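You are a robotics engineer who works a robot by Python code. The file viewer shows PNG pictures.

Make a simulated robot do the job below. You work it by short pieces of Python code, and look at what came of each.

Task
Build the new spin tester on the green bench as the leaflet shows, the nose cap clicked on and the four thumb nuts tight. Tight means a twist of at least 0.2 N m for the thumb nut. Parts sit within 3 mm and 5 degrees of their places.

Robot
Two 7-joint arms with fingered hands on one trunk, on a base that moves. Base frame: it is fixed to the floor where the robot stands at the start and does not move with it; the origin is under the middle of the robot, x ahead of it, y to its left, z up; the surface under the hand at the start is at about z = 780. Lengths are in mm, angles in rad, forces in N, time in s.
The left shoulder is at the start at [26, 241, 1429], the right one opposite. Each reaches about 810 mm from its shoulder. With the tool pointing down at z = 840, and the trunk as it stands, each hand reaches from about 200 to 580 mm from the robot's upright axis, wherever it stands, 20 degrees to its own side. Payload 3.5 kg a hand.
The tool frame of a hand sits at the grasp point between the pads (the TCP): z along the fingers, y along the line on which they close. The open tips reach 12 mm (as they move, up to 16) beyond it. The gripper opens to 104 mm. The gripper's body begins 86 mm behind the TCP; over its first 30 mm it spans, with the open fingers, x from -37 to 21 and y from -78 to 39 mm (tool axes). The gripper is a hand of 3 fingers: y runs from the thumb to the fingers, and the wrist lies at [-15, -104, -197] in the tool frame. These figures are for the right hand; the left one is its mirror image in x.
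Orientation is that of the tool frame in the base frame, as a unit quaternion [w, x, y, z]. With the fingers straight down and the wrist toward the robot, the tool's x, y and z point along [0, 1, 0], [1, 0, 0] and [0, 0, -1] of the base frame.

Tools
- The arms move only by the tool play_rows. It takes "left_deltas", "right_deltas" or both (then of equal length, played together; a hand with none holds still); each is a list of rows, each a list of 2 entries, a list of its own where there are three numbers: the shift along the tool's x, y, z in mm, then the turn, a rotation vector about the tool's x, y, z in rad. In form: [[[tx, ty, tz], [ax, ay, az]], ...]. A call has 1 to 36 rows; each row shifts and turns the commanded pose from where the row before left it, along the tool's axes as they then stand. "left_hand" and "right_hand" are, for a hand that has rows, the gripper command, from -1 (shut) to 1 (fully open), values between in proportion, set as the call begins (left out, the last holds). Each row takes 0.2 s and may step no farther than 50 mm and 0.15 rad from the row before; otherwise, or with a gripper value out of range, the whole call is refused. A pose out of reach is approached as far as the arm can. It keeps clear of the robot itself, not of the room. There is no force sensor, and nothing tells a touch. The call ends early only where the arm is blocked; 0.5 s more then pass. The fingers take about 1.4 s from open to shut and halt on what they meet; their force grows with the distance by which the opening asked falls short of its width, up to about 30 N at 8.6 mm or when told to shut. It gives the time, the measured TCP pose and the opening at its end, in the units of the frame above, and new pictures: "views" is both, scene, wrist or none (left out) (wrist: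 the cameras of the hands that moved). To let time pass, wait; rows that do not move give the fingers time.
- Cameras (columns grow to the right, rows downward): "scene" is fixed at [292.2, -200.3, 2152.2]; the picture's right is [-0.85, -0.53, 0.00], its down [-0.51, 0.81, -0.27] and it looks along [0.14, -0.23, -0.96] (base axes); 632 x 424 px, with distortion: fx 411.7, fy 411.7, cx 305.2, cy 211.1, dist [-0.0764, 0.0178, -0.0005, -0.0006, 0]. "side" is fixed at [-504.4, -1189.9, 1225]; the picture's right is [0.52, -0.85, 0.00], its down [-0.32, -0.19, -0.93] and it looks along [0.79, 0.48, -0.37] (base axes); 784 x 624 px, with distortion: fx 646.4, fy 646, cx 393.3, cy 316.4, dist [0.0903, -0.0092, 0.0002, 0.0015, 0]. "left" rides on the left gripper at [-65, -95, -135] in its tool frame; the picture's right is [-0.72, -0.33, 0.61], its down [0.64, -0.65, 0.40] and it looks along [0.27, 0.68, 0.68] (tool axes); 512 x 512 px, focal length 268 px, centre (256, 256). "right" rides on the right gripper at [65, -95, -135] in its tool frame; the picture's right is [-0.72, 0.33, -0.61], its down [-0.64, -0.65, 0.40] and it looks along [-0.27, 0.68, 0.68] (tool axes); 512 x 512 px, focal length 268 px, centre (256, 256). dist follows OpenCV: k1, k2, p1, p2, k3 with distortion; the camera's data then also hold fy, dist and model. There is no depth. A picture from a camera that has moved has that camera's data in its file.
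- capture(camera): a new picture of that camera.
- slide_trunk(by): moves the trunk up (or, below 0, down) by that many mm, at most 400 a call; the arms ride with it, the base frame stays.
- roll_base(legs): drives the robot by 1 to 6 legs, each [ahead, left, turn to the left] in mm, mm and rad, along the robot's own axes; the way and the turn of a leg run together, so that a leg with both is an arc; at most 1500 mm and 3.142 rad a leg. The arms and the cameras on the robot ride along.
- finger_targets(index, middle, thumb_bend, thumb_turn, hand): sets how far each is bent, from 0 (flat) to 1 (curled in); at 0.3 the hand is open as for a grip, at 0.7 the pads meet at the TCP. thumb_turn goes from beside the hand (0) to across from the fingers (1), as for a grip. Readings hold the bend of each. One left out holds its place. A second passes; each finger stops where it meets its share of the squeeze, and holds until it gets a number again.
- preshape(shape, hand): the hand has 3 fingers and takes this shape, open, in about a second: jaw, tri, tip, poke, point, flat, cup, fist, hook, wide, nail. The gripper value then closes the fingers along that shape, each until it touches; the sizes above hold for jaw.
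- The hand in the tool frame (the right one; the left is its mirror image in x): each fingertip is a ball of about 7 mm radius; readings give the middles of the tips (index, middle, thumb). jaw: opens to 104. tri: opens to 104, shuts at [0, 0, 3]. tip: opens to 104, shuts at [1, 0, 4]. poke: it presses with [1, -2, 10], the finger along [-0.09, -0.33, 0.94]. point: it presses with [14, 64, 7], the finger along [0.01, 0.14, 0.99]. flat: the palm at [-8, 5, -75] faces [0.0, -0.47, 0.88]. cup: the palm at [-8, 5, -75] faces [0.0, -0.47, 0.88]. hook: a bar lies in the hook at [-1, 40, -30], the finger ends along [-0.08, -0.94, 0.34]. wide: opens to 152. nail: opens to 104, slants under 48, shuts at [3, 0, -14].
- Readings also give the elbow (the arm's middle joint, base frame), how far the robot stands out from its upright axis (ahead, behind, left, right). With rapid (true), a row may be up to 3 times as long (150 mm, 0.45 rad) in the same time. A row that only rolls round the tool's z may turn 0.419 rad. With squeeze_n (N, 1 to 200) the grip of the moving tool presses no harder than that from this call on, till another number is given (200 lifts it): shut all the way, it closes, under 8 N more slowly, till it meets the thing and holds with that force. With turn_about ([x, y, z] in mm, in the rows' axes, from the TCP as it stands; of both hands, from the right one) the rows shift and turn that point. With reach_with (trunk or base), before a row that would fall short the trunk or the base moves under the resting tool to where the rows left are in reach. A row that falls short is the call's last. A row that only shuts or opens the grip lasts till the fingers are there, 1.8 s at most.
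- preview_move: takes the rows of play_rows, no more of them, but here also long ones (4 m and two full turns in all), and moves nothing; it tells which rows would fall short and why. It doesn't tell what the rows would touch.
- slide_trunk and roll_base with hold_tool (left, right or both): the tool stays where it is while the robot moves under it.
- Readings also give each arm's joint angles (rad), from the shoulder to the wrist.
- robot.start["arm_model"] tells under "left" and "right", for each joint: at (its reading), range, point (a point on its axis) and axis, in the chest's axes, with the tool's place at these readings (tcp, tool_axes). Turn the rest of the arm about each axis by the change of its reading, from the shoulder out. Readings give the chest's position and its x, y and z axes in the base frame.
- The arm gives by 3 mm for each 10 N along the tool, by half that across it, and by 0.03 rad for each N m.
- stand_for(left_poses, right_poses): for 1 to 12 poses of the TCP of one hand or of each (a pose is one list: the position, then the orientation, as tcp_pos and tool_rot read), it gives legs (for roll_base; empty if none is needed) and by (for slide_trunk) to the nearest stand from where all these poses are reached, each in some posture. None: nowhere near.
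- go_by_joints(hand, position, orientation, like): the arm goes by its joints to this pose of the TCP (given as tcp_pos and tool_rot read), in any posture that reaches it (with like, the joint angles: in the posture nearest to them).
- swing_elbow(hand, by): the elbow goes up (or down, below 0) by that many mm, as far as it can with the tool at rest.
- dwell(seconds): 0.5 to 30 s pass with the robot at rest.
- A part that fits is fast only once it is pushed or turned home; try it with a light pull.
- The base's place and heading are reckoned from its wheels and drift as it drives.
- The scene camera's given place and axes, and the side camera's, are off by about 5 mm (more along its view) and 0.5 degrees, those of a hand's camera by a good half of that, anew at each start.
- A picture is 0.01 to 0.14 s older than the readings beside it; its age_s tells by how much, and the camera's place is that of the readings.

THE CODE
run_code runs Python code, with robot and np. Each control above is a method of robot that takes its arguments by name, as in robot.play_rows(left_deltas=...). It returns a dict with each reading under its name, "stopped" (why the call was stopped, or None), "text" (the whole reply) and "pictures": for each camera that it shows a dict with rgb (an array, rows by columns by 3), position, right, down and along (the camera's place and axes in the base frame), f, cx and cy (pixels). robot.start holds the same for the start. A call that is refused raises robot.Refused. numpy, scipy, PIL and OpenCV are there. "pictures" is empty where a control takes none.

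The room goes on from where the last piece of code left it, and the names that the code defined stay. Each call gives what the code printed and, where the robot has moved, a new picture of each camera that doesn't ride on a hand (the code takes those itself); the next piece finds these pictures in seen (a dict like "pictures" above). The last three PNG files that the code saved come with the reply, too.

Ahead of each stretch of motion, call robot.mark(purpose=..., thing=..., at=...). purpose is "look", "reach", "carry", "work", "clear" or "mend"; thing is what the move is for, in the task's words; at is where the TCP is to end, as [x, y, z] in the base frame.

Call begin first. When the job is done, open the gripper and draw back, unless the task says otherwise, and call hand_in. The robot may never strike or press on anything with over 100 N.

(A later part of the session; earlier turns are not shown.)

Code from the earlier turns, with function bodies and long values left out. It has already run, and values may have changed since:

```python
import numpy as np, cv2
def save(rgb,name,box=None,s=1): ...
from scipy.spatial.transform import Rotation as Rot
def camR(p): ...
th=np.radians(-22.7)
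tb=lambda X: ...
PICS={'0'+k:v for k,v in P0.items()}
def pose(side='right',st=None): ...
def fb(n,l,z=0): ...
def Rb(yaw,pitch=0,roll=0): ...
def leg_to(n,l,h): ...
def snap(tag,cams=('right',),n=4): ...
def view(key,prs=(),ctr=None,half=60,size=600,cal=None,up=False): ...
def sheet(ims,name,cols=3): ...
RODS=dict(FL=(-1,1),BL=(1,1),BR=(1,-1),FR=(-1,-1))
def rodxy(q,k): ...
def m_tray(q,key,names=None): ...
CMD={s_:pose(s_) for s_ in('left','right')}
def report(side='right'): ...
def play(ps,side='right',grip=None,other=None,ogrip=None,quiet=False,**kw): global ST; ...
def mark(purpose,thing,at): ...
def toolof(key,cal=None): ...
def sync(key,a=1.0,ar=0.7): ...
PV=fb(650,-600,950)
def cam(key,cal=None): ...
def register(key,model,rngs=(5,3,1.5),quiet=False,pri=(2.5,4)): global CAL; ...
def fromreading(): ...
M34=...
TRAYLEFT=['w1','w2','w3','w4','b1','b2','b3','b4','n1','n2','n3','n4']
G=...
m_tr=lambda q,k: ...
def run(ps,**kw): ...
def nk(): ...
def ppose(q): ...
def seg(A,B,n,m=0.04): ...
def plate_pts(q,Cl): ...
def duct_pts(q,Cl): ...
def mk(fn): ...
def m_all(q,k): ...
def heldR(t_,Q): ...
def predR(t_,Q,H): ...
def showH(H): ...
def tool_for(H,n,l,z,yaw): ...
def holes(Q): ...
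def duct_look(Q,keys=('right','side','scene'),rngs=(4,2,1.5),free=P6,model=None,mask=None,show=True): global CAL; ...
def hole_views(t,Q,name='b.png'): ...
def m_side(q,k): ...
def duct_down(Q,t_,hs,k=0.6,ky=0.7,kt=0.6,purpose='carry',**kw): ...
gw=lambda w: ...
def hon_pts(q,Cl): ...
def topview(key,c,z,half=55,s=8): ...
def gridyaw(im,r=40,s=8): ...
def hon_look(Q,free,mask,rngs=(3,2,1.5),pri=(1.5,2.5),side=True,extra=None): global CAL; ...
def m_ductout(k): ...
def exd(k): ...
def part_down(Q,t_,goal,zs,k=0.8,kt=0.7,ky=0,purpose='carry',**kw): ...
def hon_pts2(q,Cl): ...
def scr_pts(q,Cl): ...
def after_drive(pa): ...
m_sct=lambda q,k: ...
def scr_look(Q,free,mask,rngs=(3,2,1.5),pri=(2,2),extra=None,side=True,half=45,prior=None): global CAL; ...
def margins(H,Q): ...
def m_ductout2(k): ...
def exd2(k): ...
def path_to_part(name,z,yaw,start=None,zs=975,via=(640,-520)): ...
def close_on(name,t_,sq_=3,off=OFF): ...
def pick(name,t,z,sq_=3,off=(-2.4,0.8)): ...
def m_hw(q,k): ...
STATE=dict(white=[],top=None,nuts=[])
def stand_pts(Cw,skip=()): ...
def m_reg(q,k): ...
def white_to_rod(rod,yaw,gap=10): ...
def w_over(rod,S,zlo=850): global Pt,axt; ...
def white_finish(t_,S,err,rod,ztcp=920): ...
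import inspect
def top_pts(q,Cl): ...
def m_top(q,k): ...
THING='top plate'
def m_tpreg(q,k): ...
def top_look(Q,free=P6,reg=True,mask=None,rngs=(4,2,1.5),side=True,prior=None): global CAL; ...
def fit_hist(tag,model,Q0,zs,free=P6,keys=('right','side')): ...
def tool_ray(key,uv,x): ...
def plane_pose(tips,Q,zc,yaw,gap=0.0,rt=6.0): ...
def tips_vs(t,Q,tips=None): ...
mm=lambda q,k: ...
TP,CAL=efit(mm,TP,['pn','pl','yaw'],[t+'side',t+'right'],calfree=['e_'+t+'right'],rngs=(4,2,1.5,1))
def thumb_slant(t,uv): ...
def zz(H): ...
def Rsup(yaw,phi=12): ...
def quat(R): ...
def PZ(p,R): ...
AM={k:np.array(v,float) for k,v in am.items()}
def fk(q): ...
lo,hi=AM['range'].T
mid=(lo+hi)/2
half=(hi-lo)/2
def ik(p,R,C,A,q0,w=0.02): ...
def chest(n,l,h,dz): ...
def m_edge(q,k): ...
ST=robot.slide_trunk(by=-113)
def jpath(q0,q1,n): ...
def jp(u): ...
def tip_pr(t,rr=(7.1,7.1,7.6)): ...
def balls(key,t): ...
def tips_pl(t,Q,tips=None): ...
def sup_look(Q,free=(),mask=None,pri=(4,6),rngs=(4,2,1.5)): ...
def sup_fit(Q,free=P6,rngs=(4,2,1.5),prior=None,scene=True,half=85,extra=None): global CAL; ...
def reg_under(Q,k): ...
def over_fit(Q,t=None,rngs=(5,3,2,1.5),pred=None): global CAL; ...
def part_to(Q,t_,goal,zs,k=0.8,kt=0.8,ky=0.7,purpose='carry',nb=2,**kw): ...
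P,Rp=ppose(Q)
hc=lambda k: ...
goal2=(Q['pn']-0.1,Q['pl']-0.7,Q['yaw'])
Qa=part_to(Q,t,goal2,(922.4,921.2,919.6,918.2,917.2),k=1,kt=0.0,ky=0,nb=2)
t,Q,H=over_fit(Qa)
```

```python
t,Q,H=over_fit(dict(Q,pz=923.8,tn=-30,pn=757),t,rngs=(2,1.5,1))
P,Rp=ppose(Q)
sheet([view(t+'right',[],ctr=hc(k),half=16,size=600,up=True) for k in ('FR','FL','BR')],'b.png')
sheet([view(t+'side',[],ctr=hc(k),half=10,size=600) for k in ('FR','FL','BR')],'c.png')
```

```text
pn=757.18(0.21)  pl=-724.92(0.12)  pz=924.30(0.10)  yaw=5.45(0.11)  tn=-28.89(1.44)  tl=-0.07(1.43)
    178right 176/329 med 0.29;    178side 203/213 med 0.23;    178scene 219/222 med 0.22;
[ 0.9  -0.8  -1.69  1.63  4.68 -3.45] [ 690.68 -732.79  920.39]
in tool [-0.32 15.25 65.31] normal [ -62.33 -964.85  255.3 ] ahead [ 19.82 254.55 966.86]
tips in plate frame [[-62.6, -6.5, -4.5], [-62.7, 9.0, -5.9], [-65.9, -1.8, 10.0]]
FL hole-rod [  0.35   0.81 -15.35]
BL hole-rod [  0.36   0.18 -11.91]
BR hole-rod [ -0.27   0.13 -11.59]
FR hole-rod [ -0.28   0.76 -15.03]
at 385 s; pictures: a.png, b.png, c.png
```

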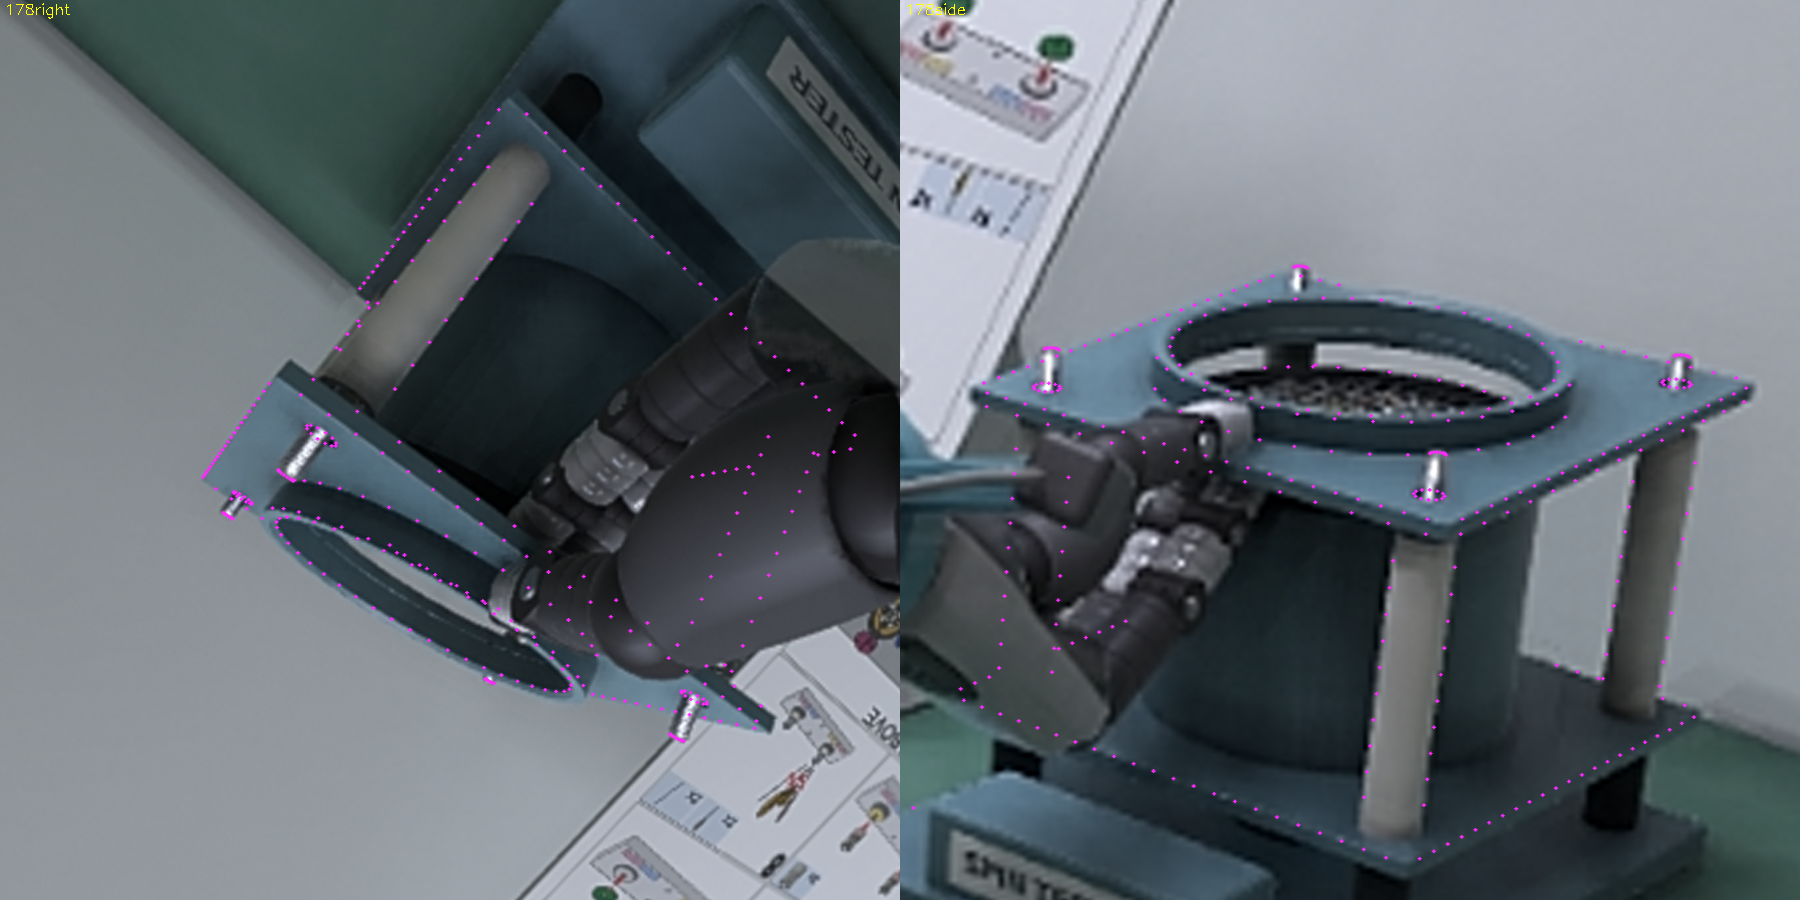

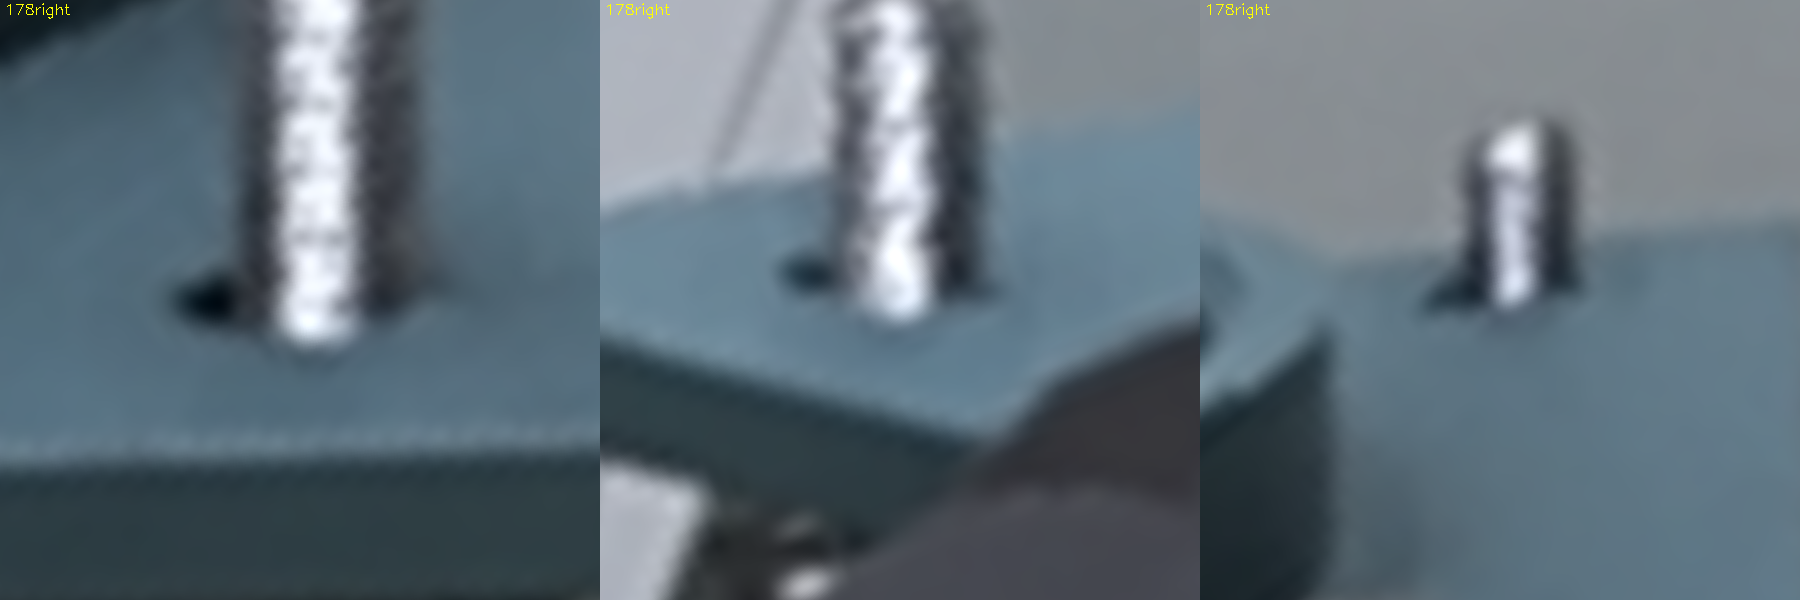

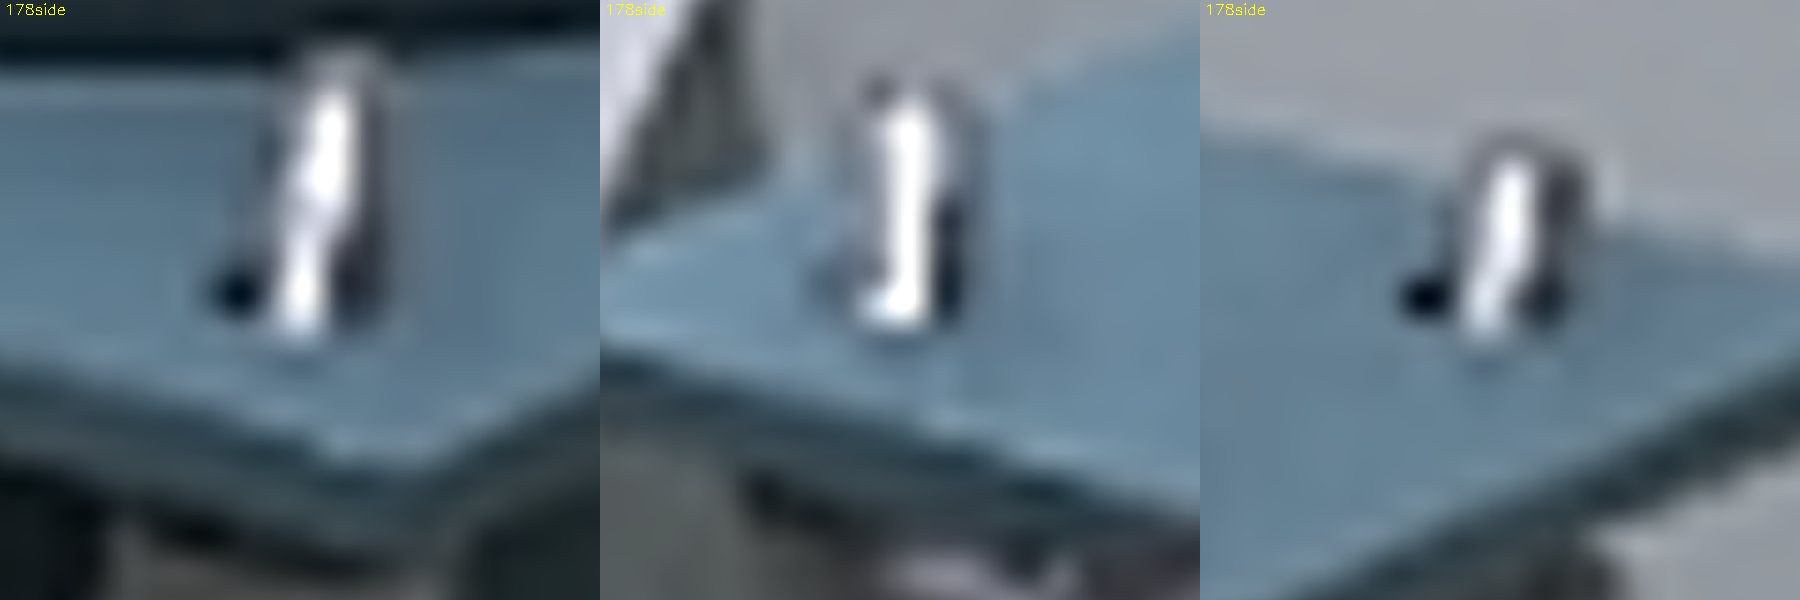

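```python
pc,Rc=CMD['right']; T,R=toolof(t+'right'); print(tb(pc),tb(T))
b=tb(pc); mark('mend',THING,fb(b[0],b[1]-1.3,921.5))
play([(fb(b[0],b[1]+dl,z),Rc) for dl,z in ((0,919.5),(0,921.5),(-0.3,922),(-0.6,922),(-0.9,921.8),(-1.1,921.5))]); print(ST['right_fingertips'])
t,Q,H=over_fit(dict(Q,pz=922.5,tn=-5),rngs=(4,2,1.5))
```

```text
[ 689.66 -733.72  917.5 ] [ 690.68 -732.79  920.39]
right t=386.6 at [ 692.93 -731.67  916.8 ] yaw 17.7 meas-cmd [ 3.28  3.15 -4.7 ] rot [-0.21  1.75  3.93] w=0.0 q=[0.346, 0.565, -0.539, 1.401, -0.424, -0.438, -1.916] chest z 1281.4 stopped=None
[[5.9, 6.1, 5.5], [-11.2, 7.7, 4.2], [-0.4, -8.2, 3.3]]
pn=757.58(0.22)  pl=-726.54(0.12)  pz=919.36(0.10)  yaw=5.55(0.11)  tn=1.52(1.40)  tl=-7.39(1.44)
    179right 181/329 med 0.29;    179side 202/213 med 0.23;    179scene 220/222 med 0.19;
[ 1.29 -2.19 -1.66  1.04  5.14 -3.08] [ 690.18 -734.64  920.2 ]
in tool [-0.34 19.4  65.06] normal [ -49.64 -960.51  273.77] ahead [ 16.97 273.26 961.79]
tips in plate frame [[-60.8, -7.1, -3.8], [-61.9, 10.1, -4.9], [-66.9, -1.6, 9.6]]
FL hole-rod [  0.64  -0.93 -17.92]
BL hole-rod [  0.67  -1.34 -18.01]
BR hole-rod [  0.26  -1.37 -18.91]
FR hole-rod [  0.22  -0.96 -18.82]
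at 387 s; pictures: scene, side, a.png
```

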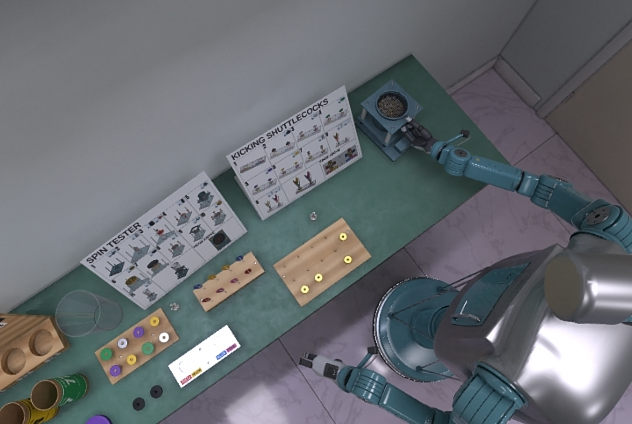

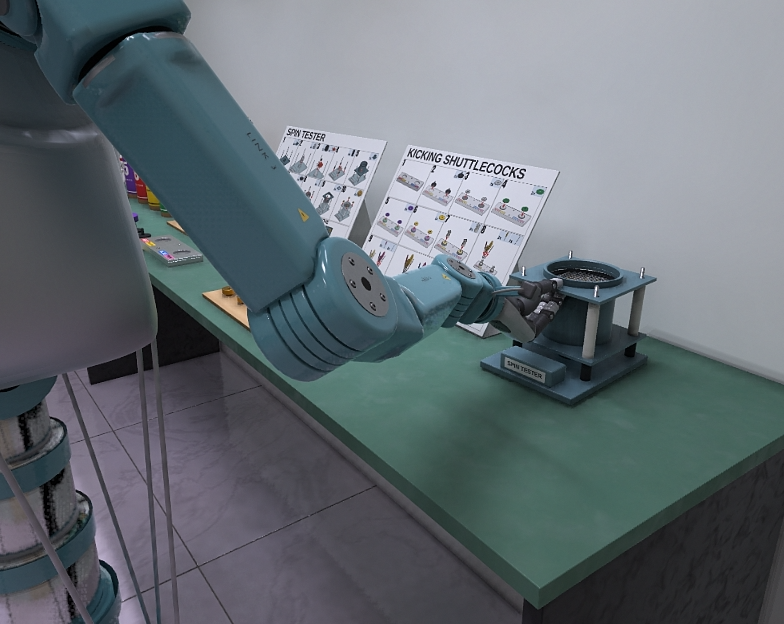

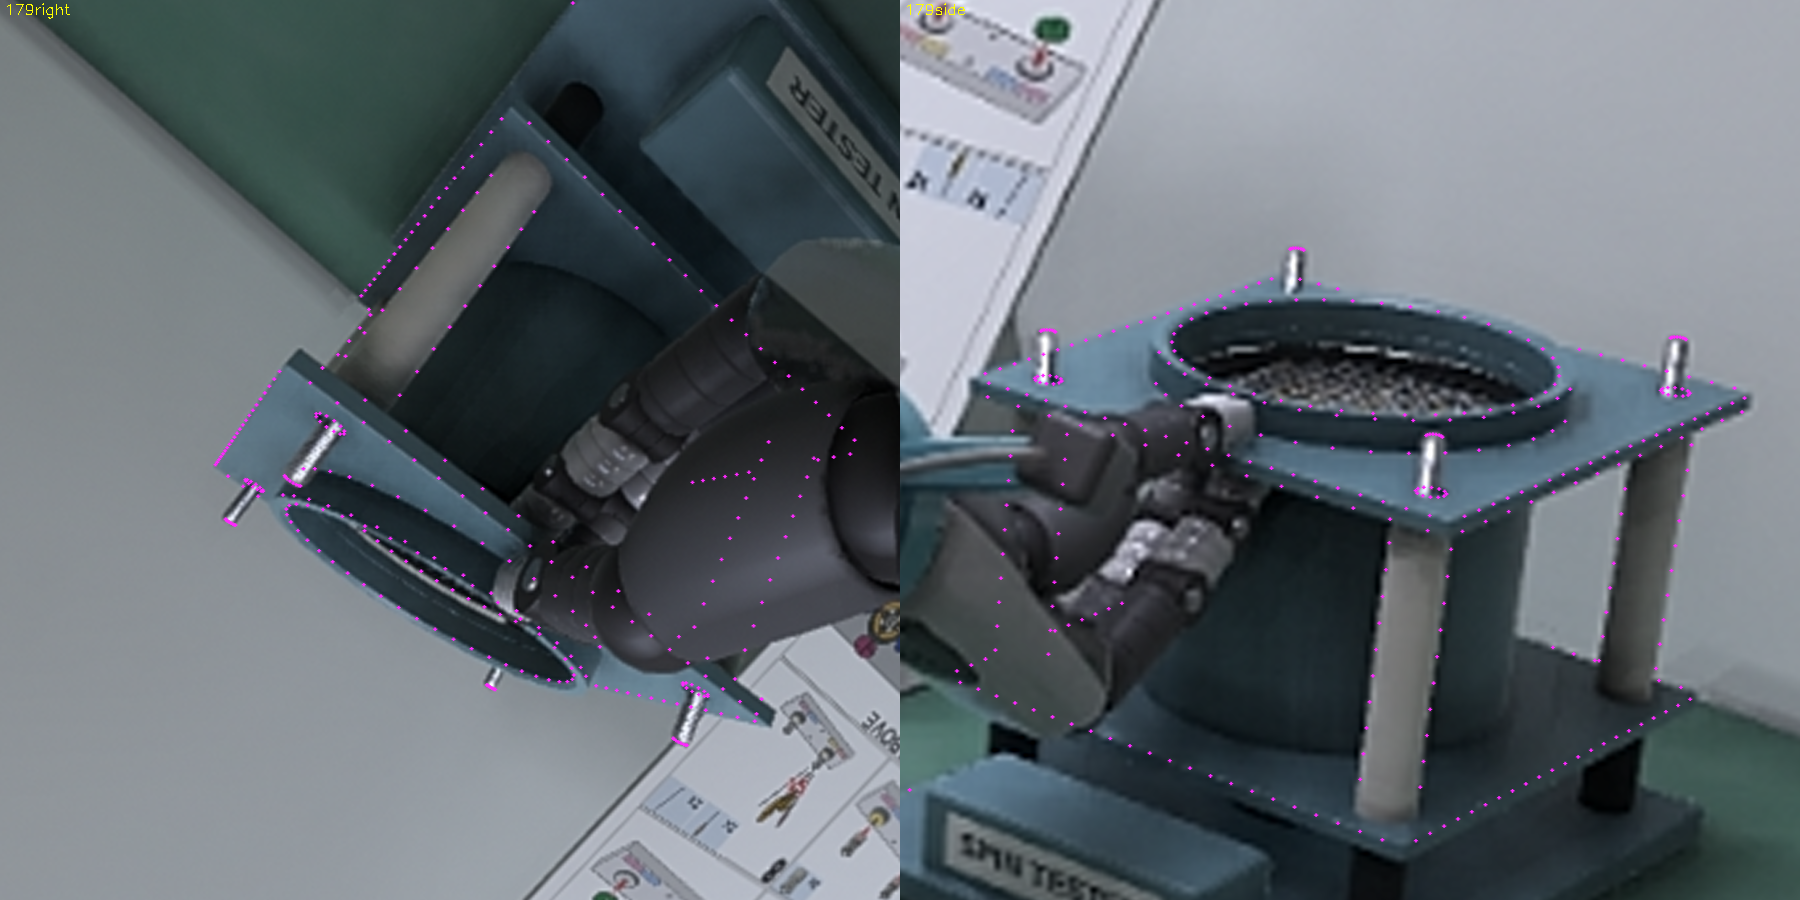

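```python
sync(t+'right',1,1); p0,R0=CMD['right']; u=fb(np.cos(np.radians(5.7)),np.sin(np.radians(5.7)))
mark('carry',THING,p0-[0,0,1.2]); play([(p0-u*0.3+fb(0,0.3,-0.6),R0),(p0-u*0.5+fb(0,0.4,-1.2),R0)],quiet=True)
p0,R0=CMD['right']; mark('clear',THING,p0-u*45)
run([(p0-u*d,R0) for d in (0.6,2,6,16,32,45)],grip=gw(13)); print(ST['right_fingertips'])
t,Q,H=over_fit(dict(Q,pz=917.8,tn=0,tl=0),rngs=(3,2,1.5))
```

```text
right t=389.9 at [ 647.92 -736.52  916.5 ] yaw 17.7 meas-cmd [ 3.01  2.24 -2.5 ] rot [-1.83  0.81  2.29] w=14.7 q=[0.18, 0.595, -0.471, 1.585, -0.475, -0.489, -1.904] chest z 1281.2 stopped=None
[[5.0, 14.1, 3.9], [-10.6, 13.0, 4.3], [-0.9, -14.8, 3.3]]
pn=757.21(0.21)  pl=-726.72(0.13)  pz=917.27(0.10)  yaw=5.31(0.12)  tn=-1.35(1.41)  tl=3.25(1.44)
    180right 191/324 med 0.26;    180side 207/213 med 0.25;    180scene 220/222 med 0.19;
[ 0.22 -1.67 -0.97  0.88  4.05 -2.03] [ 645.14 -738.63  919.16]
in tool [  1.12  32.92 107.8 ] normal [ -60.06 -959.54  275.11] ahead [ 22.12 274.26 961.4 ]
tips in plate frame [[-105.0, -5.6, -10.8], [-105.2, 9.9, -8.7], [-113.6, -1.5, 17.2]]
FL hole-rod [  0.49  -0.83 -20.76]
BL hole-rod [  0.57  -1.74 -20.63]
BR hole-rod [ -0.34  -1.83 -20.23]
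FR hole-rod [ -0.42  -0.92 -20.36]
at 390 s; pictures: scene, side, a.png
```

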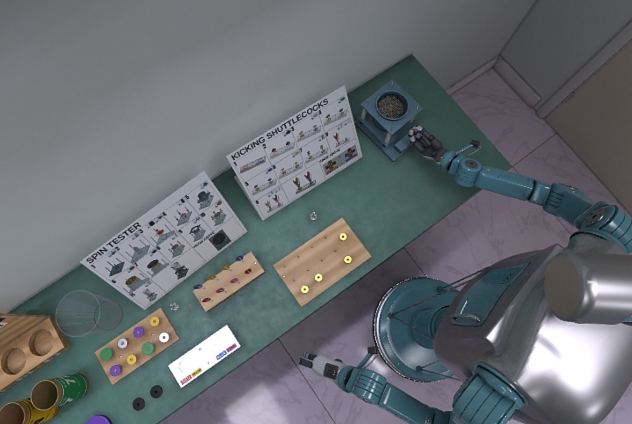

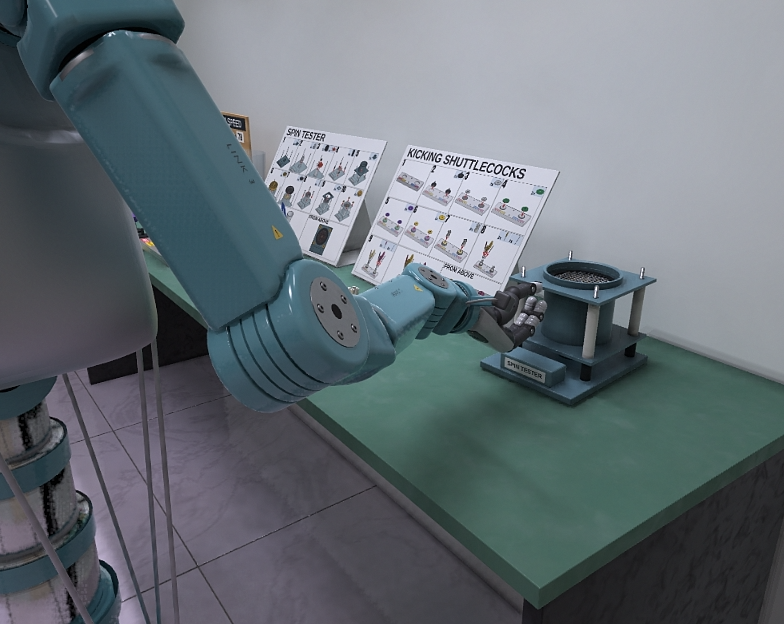

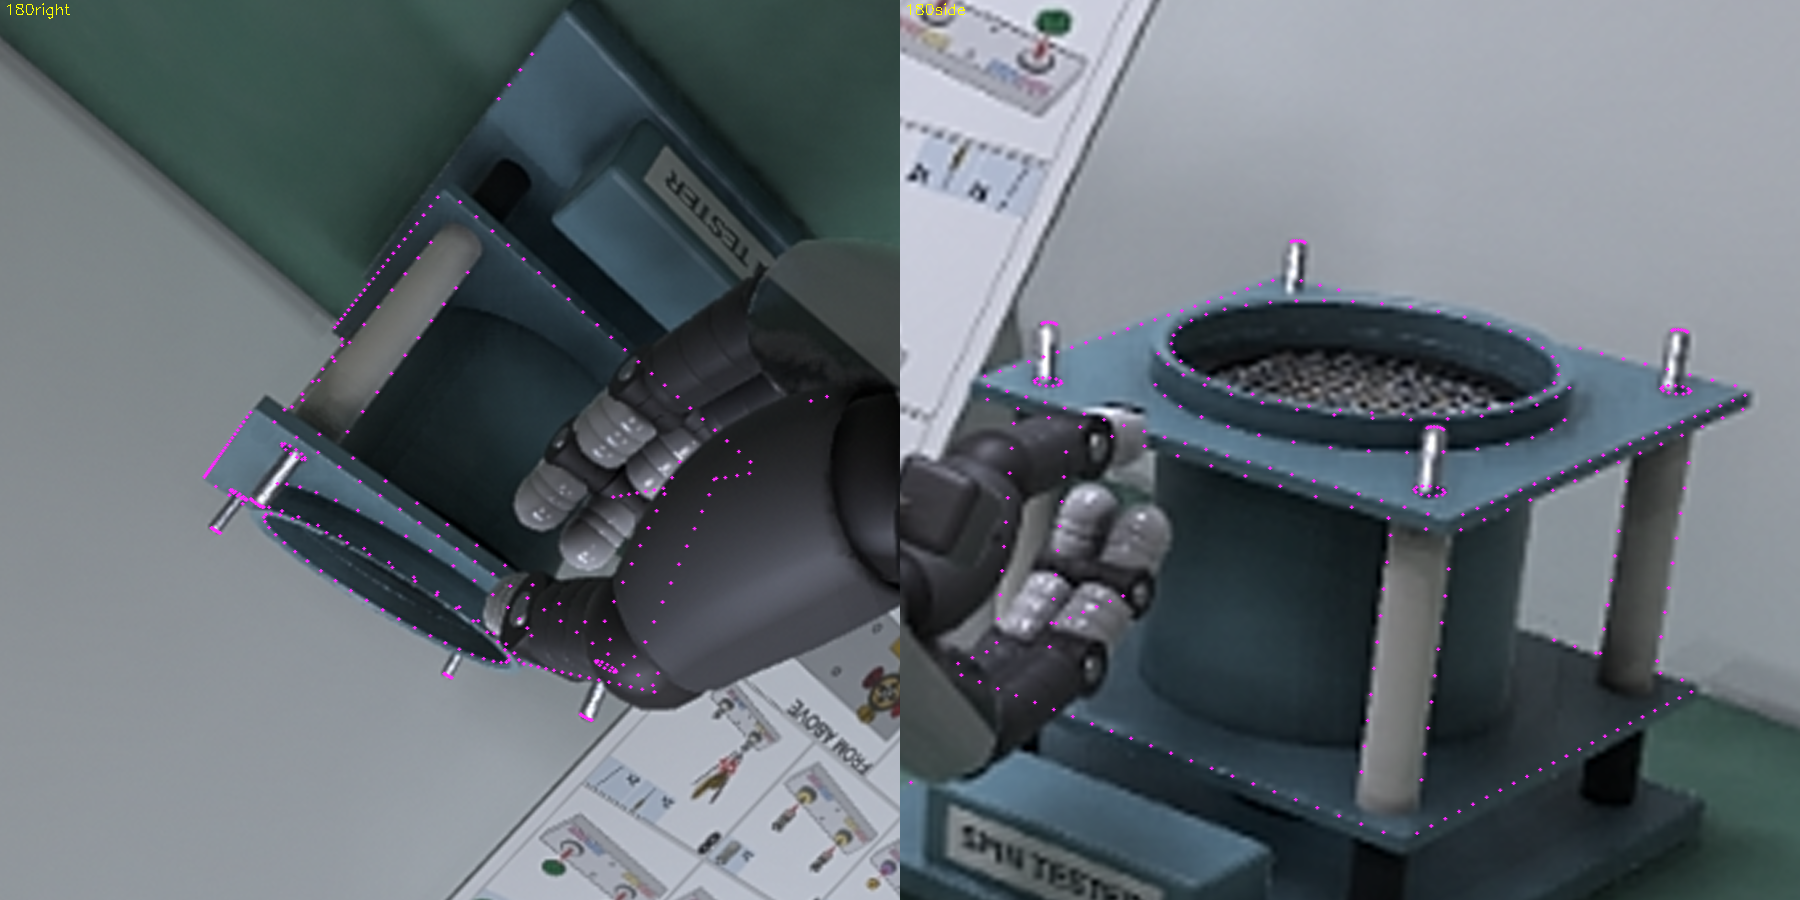

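```python
TOP=dict(Q); STATE['top']=dict(Q,tn=0,tl=0)
CpH,CaH,BH=np.array([24.1,-442.6,1421.2]),np.array([[0.985,0.1717,-0.019],[-0.1718,0.9851,0.0],[0.0187,0.0033,0.9998]]).T,np.array([18.4,-442.4,0.173])
def chestH(n,l,h,dz=0):
    Z=Rot.from_euler('z',th+np.radians(h)-BH[2]).as_matrix()
    return np.r_[fb(n,l)[:2],0]+Z@(CpH-np.r_[BH[:2],0])+[0,0,dz],Z@CaH
# fast IK: damped Newton with a pull to the middle of the ranges
def fkJ(q):
    R=np.eye(3); p=np.zeros(3); O=[];A=[]
    for i in range(7):
        a=AM['axis'][i]/np.linalg.norm(AM['axis'][i]); o=AM['point'][i]; O.append(R@o+p); A.append(R@a)
        K=np.array([[0,-a[2],a[1]],[a[2],0,-a[0]],[-a[1],a[0],0]]); t_=q[i]-AM['at'][i]; Z=np.eye(3)+np.sin(t_)*K+(1-np.cos(t_))*K@K
        p=p+R@(o-Z@o); R=R@Z
    T=R@AM['tcp']+p; O=np.array(O);A=np.array(A)
    return T,R@AM['tool_axes'].T,np.r_[np.cross(A,T-O).T/300,A.T],O
def ik2(p,R,C,A,q,it=14):
    pc,Rc=A.T@(p-C),A.T@R; q=q.copy()
    for k in range(it):
        T,B,J,O=fkJ(q); M=Rc@B.T; e=np.r_[(pc-T)/300,0.5*np.array([M[2,1]-M[1,2],M[0,2]-M[2,0],M[1,0]-M[0,1]])]
        Jp=J.T@np.linalg.inv(J@J.T+1e-4*np.eye(6)); g=-0.25*((q-mid)/half)**5 if k<it-3 else np.zeros(7)
        q=np.clip(q+np.clip(Jp@e+(np.eye(7)-Jp@J)@g,-.3,.3),lo+0.06,hi-0.06)
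    T,B,J,O=fkJ(q); return q,np.linalg.norm(pc-T)+300*Rot.from_matrix(Rc@B.T).magnitude(),C+O@A.T
def yaw_range(c,z,C,A):
    q0=np.array([-0.5,0.6,0.2,1.5,0.4,-0.7,0.5]); q0,e,_=ik2(np.r_[c,z],Rb(10),C,A,q0,30)
    if e>2: return None
    out=[]
    for s in(-1,1):
        q=q0; y=10
        while abs(y-10)<230:
            q1,e,O=ik2(np.r_[c,z],Rb(y+s*10),C,A,q,9)
            if e>2 or q1[3]<0.35: break
            q=q1; y+=s*10
        out.append(y)
    return out
import time; t0=time.time()
for st in ((186,-400,32.6,0),(186,-460,32.6,0),(186,-520,32.6,0),(186,-460,50,0),(186,-540,50,0),(186,-600,50,0),(186,-600,70,0),(186,-520,40,60),(186,-520,40,-50)):
    C,A=chestH(*st); r=[(k,yaw_range(rodxy(G,k),930,C,A)) for k in RODS]
    q,e,_=ik2(fb(G['n1n'],G['n1l'],800),Rb(75),C,A,np.array([0.3,0,-0.8,1.2,0,-0.8,0.6]),30)
    print(st,r,'n1',round(e,1),round(q[3],2))
print(time.time()-t0)
```

```text
(186, -400, 32.6, 0) [('FL', [-210, 190]), ('BL', [-110, 80]), ('BR', [-100, 40]), ('FR', [-170, 100])] n1 0.0 0.85
(186, -460, 32.6, 0) [('FL', [-200, 210]), ('BL', [-100, 90]), ('BR', [-100, 60]), ('FR', [-200, 160])] n1 111.9 0.13
(186, -520, 32.6, 0) [('FL', [-190, 220]), ('BL', [-100, 90]), ('BR', [-100, 70]), ('FR', [-200, 190])] n1 188.8 0.99
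(186, -460, 50, 0) [('FL', [-220, 220]), ('BL', [-140, 110]), ('BR', [-130, 60]), ('FR', [-220, 170])] n1 0.0 0.88
(186, -540, 50, 0) [('FL', [-220, 240]), ('BL', [-130, 120]), ('BR', [-130, 90]), ('FR', [-220, 200])] n1 2254.4 0.09
(186, -600, 50, 0) [('FL', [-210, 240]), ('BL', [-120, 120]), ('BR', [-130, 100]), ('FR', [-220, 220])] n1 368.1 0.09
(186, -600, 70, 0) [('FL', [-220, 240]), ('BL', [-180, 190]), ('BR', [-160, 110]), ('FR', [-220, 210])] n1 2144.6 0.09
(186, -520, 40, 60) [('FL', [-190, 240]), ('BL', [-90, 80]), ('BR', [-90, 50]), ('FR', [-190, 140])] n1 220.5 0.09
(186, -520, 40, -50) [('FL', [-210, 230]), ('BL', [-130, 120]), ('BR', [-130, 90]), ('FR', [-220, 200])] n1 33.7 0.34
4.814421892166138
at 390 s; pictures: none, as the robot has not moved
```

```python
NS=(186,-465,52,-35); C,A=chestH(*NS)
print([(k,yaw_range(rodxy(G,k),930,C,A)) for k in RODS])
for nm in ('n1','n2','n3','n4'):
    o=[]
    for y in (45,60,75,90):
        q,e,O=ik2(fb(G[nm+'n'],G[nm+'l'],800),Rb(y),C,A,np.array([0.3,0,-0.8,1.2,0,-0.8,0.6]),30); o.append(f'{y}: {e:.1f} m{np.min(np.minimum(q-lo,hi-q)):.2f}')
    print(nm,o)
Cp=np.array(ST['chest position']); Ca=np.array(ST['chest axes']).T; q0=np.array(ST['right_joint angles'])
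d=np.array([G['n4n']-NS[0],G['n4l']-NS[1]]); a=np.radians(10-NS[2]); loc=np.array([[np.cos(a),-np.sin(a)],[np.sin(a),np.cos(a)]])@d+[30,-510]; print(loc)
qg,e,_=ik2(fb(loc[0],loc[1],850),Rb(60-42),Cp,Ca,np.array([-0.3,0.4,-0.3,1.8,0,-0.7,0.4]),30); print(qg.round(2),e)
HP=np.array([[0,0,12],[6,35,5],[-11,35,5],[0,-35,5],[0,50,-55],[-15,42,-90],[20,42,-90],[65,-95,-135],[-15,-104,-197],[0,-78,-100]],float)
for u in np.linspace(0,1,11):
    p,R=jp(u); X=p+HP@R.T; print(tb(p).round(0),tb(R[:,2]).round(2),'low',X[:,2].min().round(0),'max n',max(tb(x)[0] for x in X).round(0))
```

```text
[('FL', [-220, 230]), ('BL', [-170, 130]), ('BR', [-140, 80]), ('FR', [-220, 180])]
n1 ['45: 0.0 m0.35', '60: 0.0 m0.43', '75: 0.0 m0.49', '90: 0.0 m0.55']
n2 ['45: 0.0 m0.47', '60: 0.0 m0.56', '75: 0.0 m0.63', '90: 0.0 m0.70']
n3 ['45: 0.0 m0.68', '60: 0.0 m0.79', '75: 0.0 m0.82', '90: 0.0 m0.84']
n4 ['45: 0.0 m0.80', '60: 0.0 m0.80', '75: 0.0 m0.82', '90: 0.0 m0.86']
[ 350.19 -640.31]
[-0.33  0.47 -0.39  2.35 -0.06 -1.21  0.52] 7.904383821394244e-13
[ 649. -735.  915.] [0.96 0.09 0.27] low 849.0 max n 664.0
[ 628. -736.  903.] [ 0.98 -0.09  0.2 ] low 839.0 max n 640.0
[ 603. -734.  889.] [ 0.96 -0.25  0.08] low 836.0 max n 617.0
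[ 576. -731.  875.] [ 0.92 -0.39 -0.09] low 839.0 max n 592.0
[ 546. -724.  861.] [ 0.84 -0.47 -0.27] low 837.0 max n 566.0
[ 514. -714.  850.] [ 0.73 -0.51 -0.46] low 830.0 max n 538.0
[ 481. -702.  841.] [ 0.59 -0.49 -0.64] low 827.0 max n 508.0
[ 447. -688.  837.] [ 0.44 -0.42 -0.8 ] low 827.0 max n 478.0
[ 414. -672.  837.] [ 0.28 -0.31 -0.91] low 826.0 max n 448.0
[ 381. -656.  841.] [ 0.13 -0.16 -0.98] low 830.0 max n 417.0
[ 350. -640.  850.] [ 0.  0. -1.] low 838.0 max n 398.0
at 390 s; pictures: none, as the robot has not moved
```

```python
THING='thumb nut'
def joint_rows(q0,qg,astep=0.135,lift=lambda v:0,dend=(0,0,0)):
    def jp(u): p,R,_=fk(q0+(qg-q0)*u); return Cp+Ca@p,Ca@R
    U=np.linspace(0,1,200); JJ=[jp(u) for u in U]
    s=np.r_[0,np.cumsum([max(Rot.from_matrix(a[1].T@b[1]).magnitude()/astep,np.linalg.norm(a[0]-b[0])/42) for a,b in zip(JJ[:-1],JJ[1:])])]
    n=int(np.ceil(s[-1]+1.5)); w=np.ones(n); w[0]=.5; w[-1]=.35; w[-2]=.75; us=np.cumsum(w)/w.sum()
    p00,R00=jp(0); p0,R0=CMD['right']; dp=p0-p00; dR=Rot.from_matrix(R0@R00.T).as_rotvec(); ps=[]
    for v in us:
        p,R=jp(np.interp(v*s[-1],s,U)); ps.append((p+dp*(1-v)+[0,0,lift(v)]+v*np.array(dend),Rot.from_rotvec(dR*(1-v)).as_matrix()@R))
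    return ps
sync(t+'right',1,1)
ps=joint_rows(q0,qg,lift=lambda v:22*np.sin(np.pi*min(1,v*1.0))**0.7 if v<1 else 0); print(len(ps))
mark('clear','top plate',ps[-1][0]); run(ps,grip=gw(40),squeeze_n=20)
```

```text
24
right t=395.2 at [ 354.03 -640.06  848.9 ] yaw 17.9 meas-cmd [ 3.8   0.23 -1.09] rot [-2.95  7.96 -1.43] w=40.0 q=[-0.398, 0.213, -0.222, 2.337, -0.038, -1.203, 0.204] chest z 1281.3 stopped=None
at 395 s; pictures: scene, side
```

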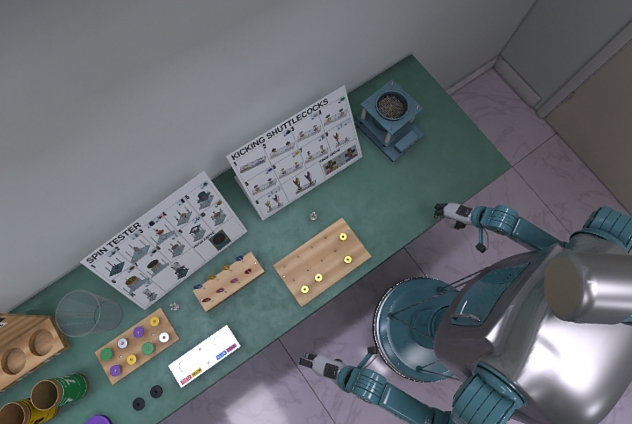

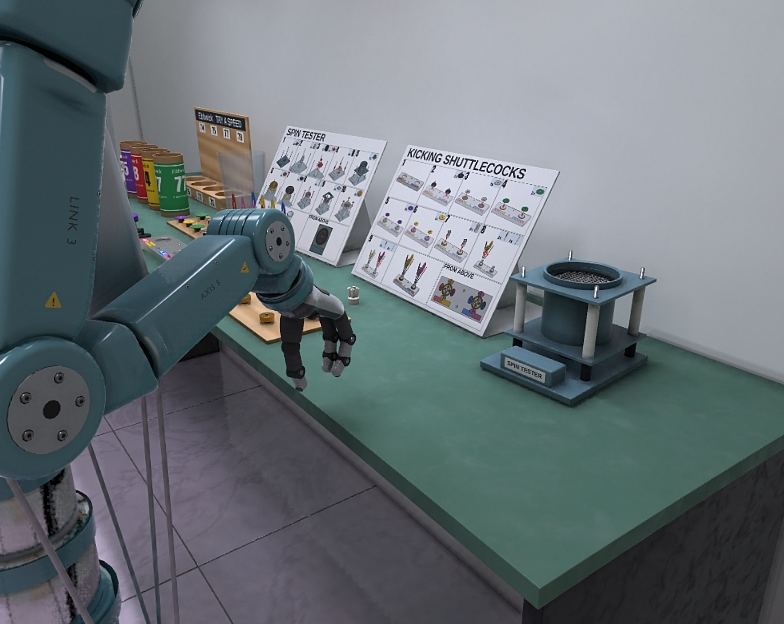

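```python
mark('reach',THING,fb(G['n4n'],G['n4l'],955))
ST=robot.slide_trunk(by=104); CMD['right']=fromreading(); CMD['left']=pose('left'); report('right')
BASE1=np.array(ST['robot x, y, heading']); LEG=leg_to(*NS[:3]); print(LEG)
ST=robot.roll_base(legs=[LEG]); after_drive(None); print(ST['robot x, y, heading'],ST['stopped'],tb(np.array(ST['left_tcp_pos'])),ST['chest position'])
t=nk(); snap(t,('right',),3); PICS[t+'right']['mask']=M34
save(view(t+'right',m_tr(G,t+'right'),ctr=(256,256),half=256,size=1024),'a.png'); print(TRAYLEFT); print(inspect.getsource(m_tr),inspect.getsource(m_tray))
```

```text
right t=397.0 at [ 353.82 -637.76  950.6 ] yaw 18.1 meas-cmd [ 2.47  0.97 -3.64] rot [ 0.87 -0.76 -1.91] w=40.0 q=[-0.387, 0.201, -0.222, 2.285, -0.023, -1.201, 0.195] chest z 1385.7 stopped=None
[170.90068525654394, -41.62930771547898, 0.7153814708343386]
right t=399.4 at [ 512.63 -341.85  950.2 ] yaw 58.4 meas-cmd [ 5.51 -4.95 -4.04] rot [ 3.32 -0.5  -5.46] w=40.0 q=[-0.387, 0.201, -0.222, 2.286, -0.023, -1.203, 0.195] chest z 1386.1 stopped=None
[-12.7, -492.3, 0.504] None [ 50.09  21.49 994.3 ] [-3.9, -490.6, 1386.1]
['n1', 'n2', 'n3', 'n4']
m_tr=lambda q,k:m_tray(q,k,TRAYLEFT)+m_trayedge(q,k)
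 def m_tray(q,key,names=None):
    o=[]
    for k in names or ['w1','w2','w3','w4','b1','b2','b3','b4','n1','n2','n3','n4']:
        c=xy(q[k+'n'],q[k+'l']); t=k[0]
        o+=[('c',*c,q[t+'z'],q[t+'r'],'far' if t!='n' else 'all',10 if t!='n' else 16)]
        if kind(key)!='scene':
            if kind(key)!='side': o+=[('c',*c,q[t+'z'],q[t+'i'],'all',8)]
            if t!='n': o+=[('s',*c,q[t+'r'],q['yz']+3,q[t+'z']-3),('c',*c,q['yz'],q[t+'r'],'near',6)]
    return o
at 399 s; pictures: scene, side, a.png
```

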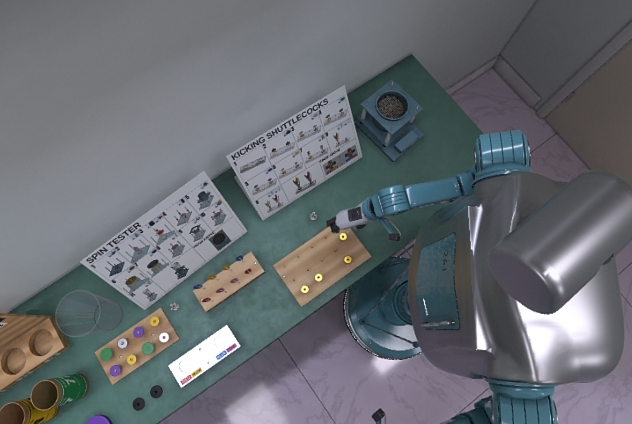

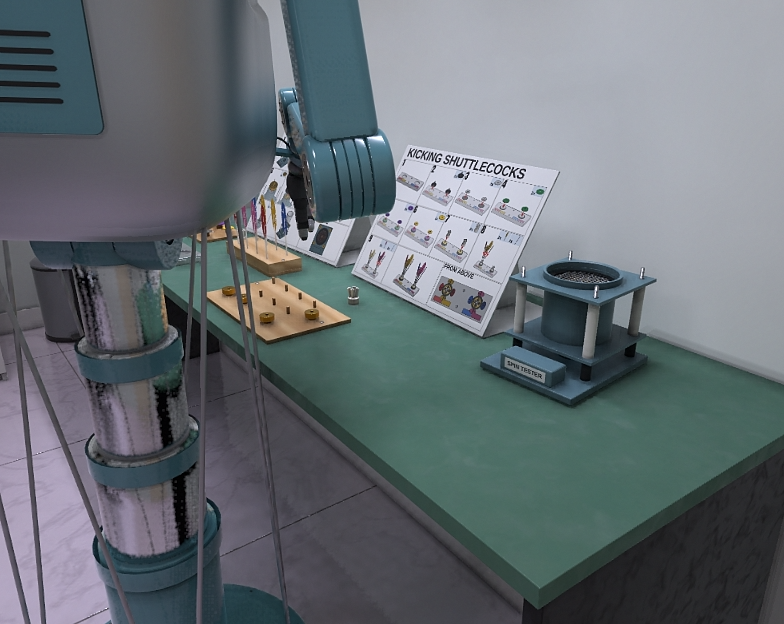

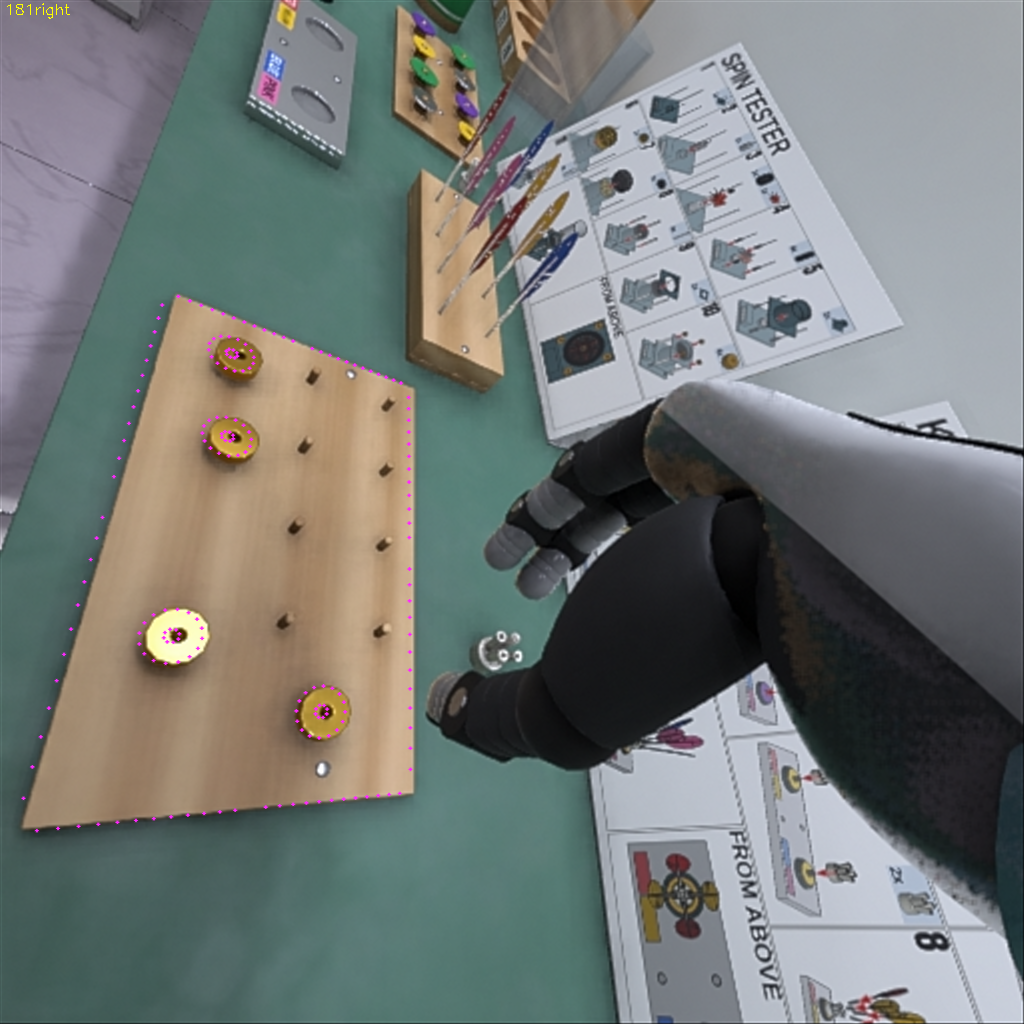

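```python
register(t+'right',m_tr,rngs=(6,4,2,1.5),pri=(5,8))
def fold(key,full=False):
    """move the picture's own correction into the common one of the right hand (shift and heading)"""
    T,R=toolof(key); Tr,Rr=PICS[key]['tool']; WOLD.append(CAL['W'].copy())
    rv=CAL['W'][3:].copy(); d=Rot.from_matrix(R@Rr.T).as_rotvec()*1000; rv[2]=0.5*(rv[2]+d[2])
    Z=Rot.from_rotvec(rv/1000).as_matrix(); tr=T-(Z@(Tr-PV)+PV); tr[2]=0.5*(tr[2]+CAL['W'][2])
    C=cam(key); pos,Rc=C['position'].copy(),camR(C)
    CAL['W']=np.r_[tr,rv]; CAL['e_'+key]=np.zeros(6); C=cam(key); R0=camR(C)
    CAL['e_'+key]=np.r_[R0@(pos-C['position']),Rot.from_matrix(Rc@R0.T).as_rotvec()*1000]; print('W',CAL['W'],CAL['e_'+key],tb(toolof(key)[0]))
WOLD=[]; print(CAL['W']); fold(t+'right')
snap(t,('side',),4)
c4=fb(G['n4n'],G['n4l'],798); c3=fb(G['n3n'],G['n3l'],798)
sheet([view(t+'side',[],ctr=c4,half=14,size=600),view(t+'side',[],ctr=c3,half=14,size=600),view('68right',[],ctr=(63,181),half=30,size=600)],'a.png')
sheet([view('131right',[],ctr=(37,290),half=36,size=600),view('139right',[],ctr=(36,356),half=36,size=600),view('139right',[],ctr=(30,480),half=36,size=600)],'b.png')
```

```text
181right 192/192 med 0.12;
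e [-1.62 -0.11 -1.5  -5.45  3.91  8.5 ] tcp [ 507.55 -340.98  954.85]
[-2.5   0.61  3.38 -0.51  1.04  1.91]
W [-2.56  2.94  4.08 -0.51  1.04  6.15] [-0.49  1.55 -0.44 -2.84  2.2   5.62] [ 507.55 -340.98  954.85]
at 399 s; pictures: a.png, b.png
```

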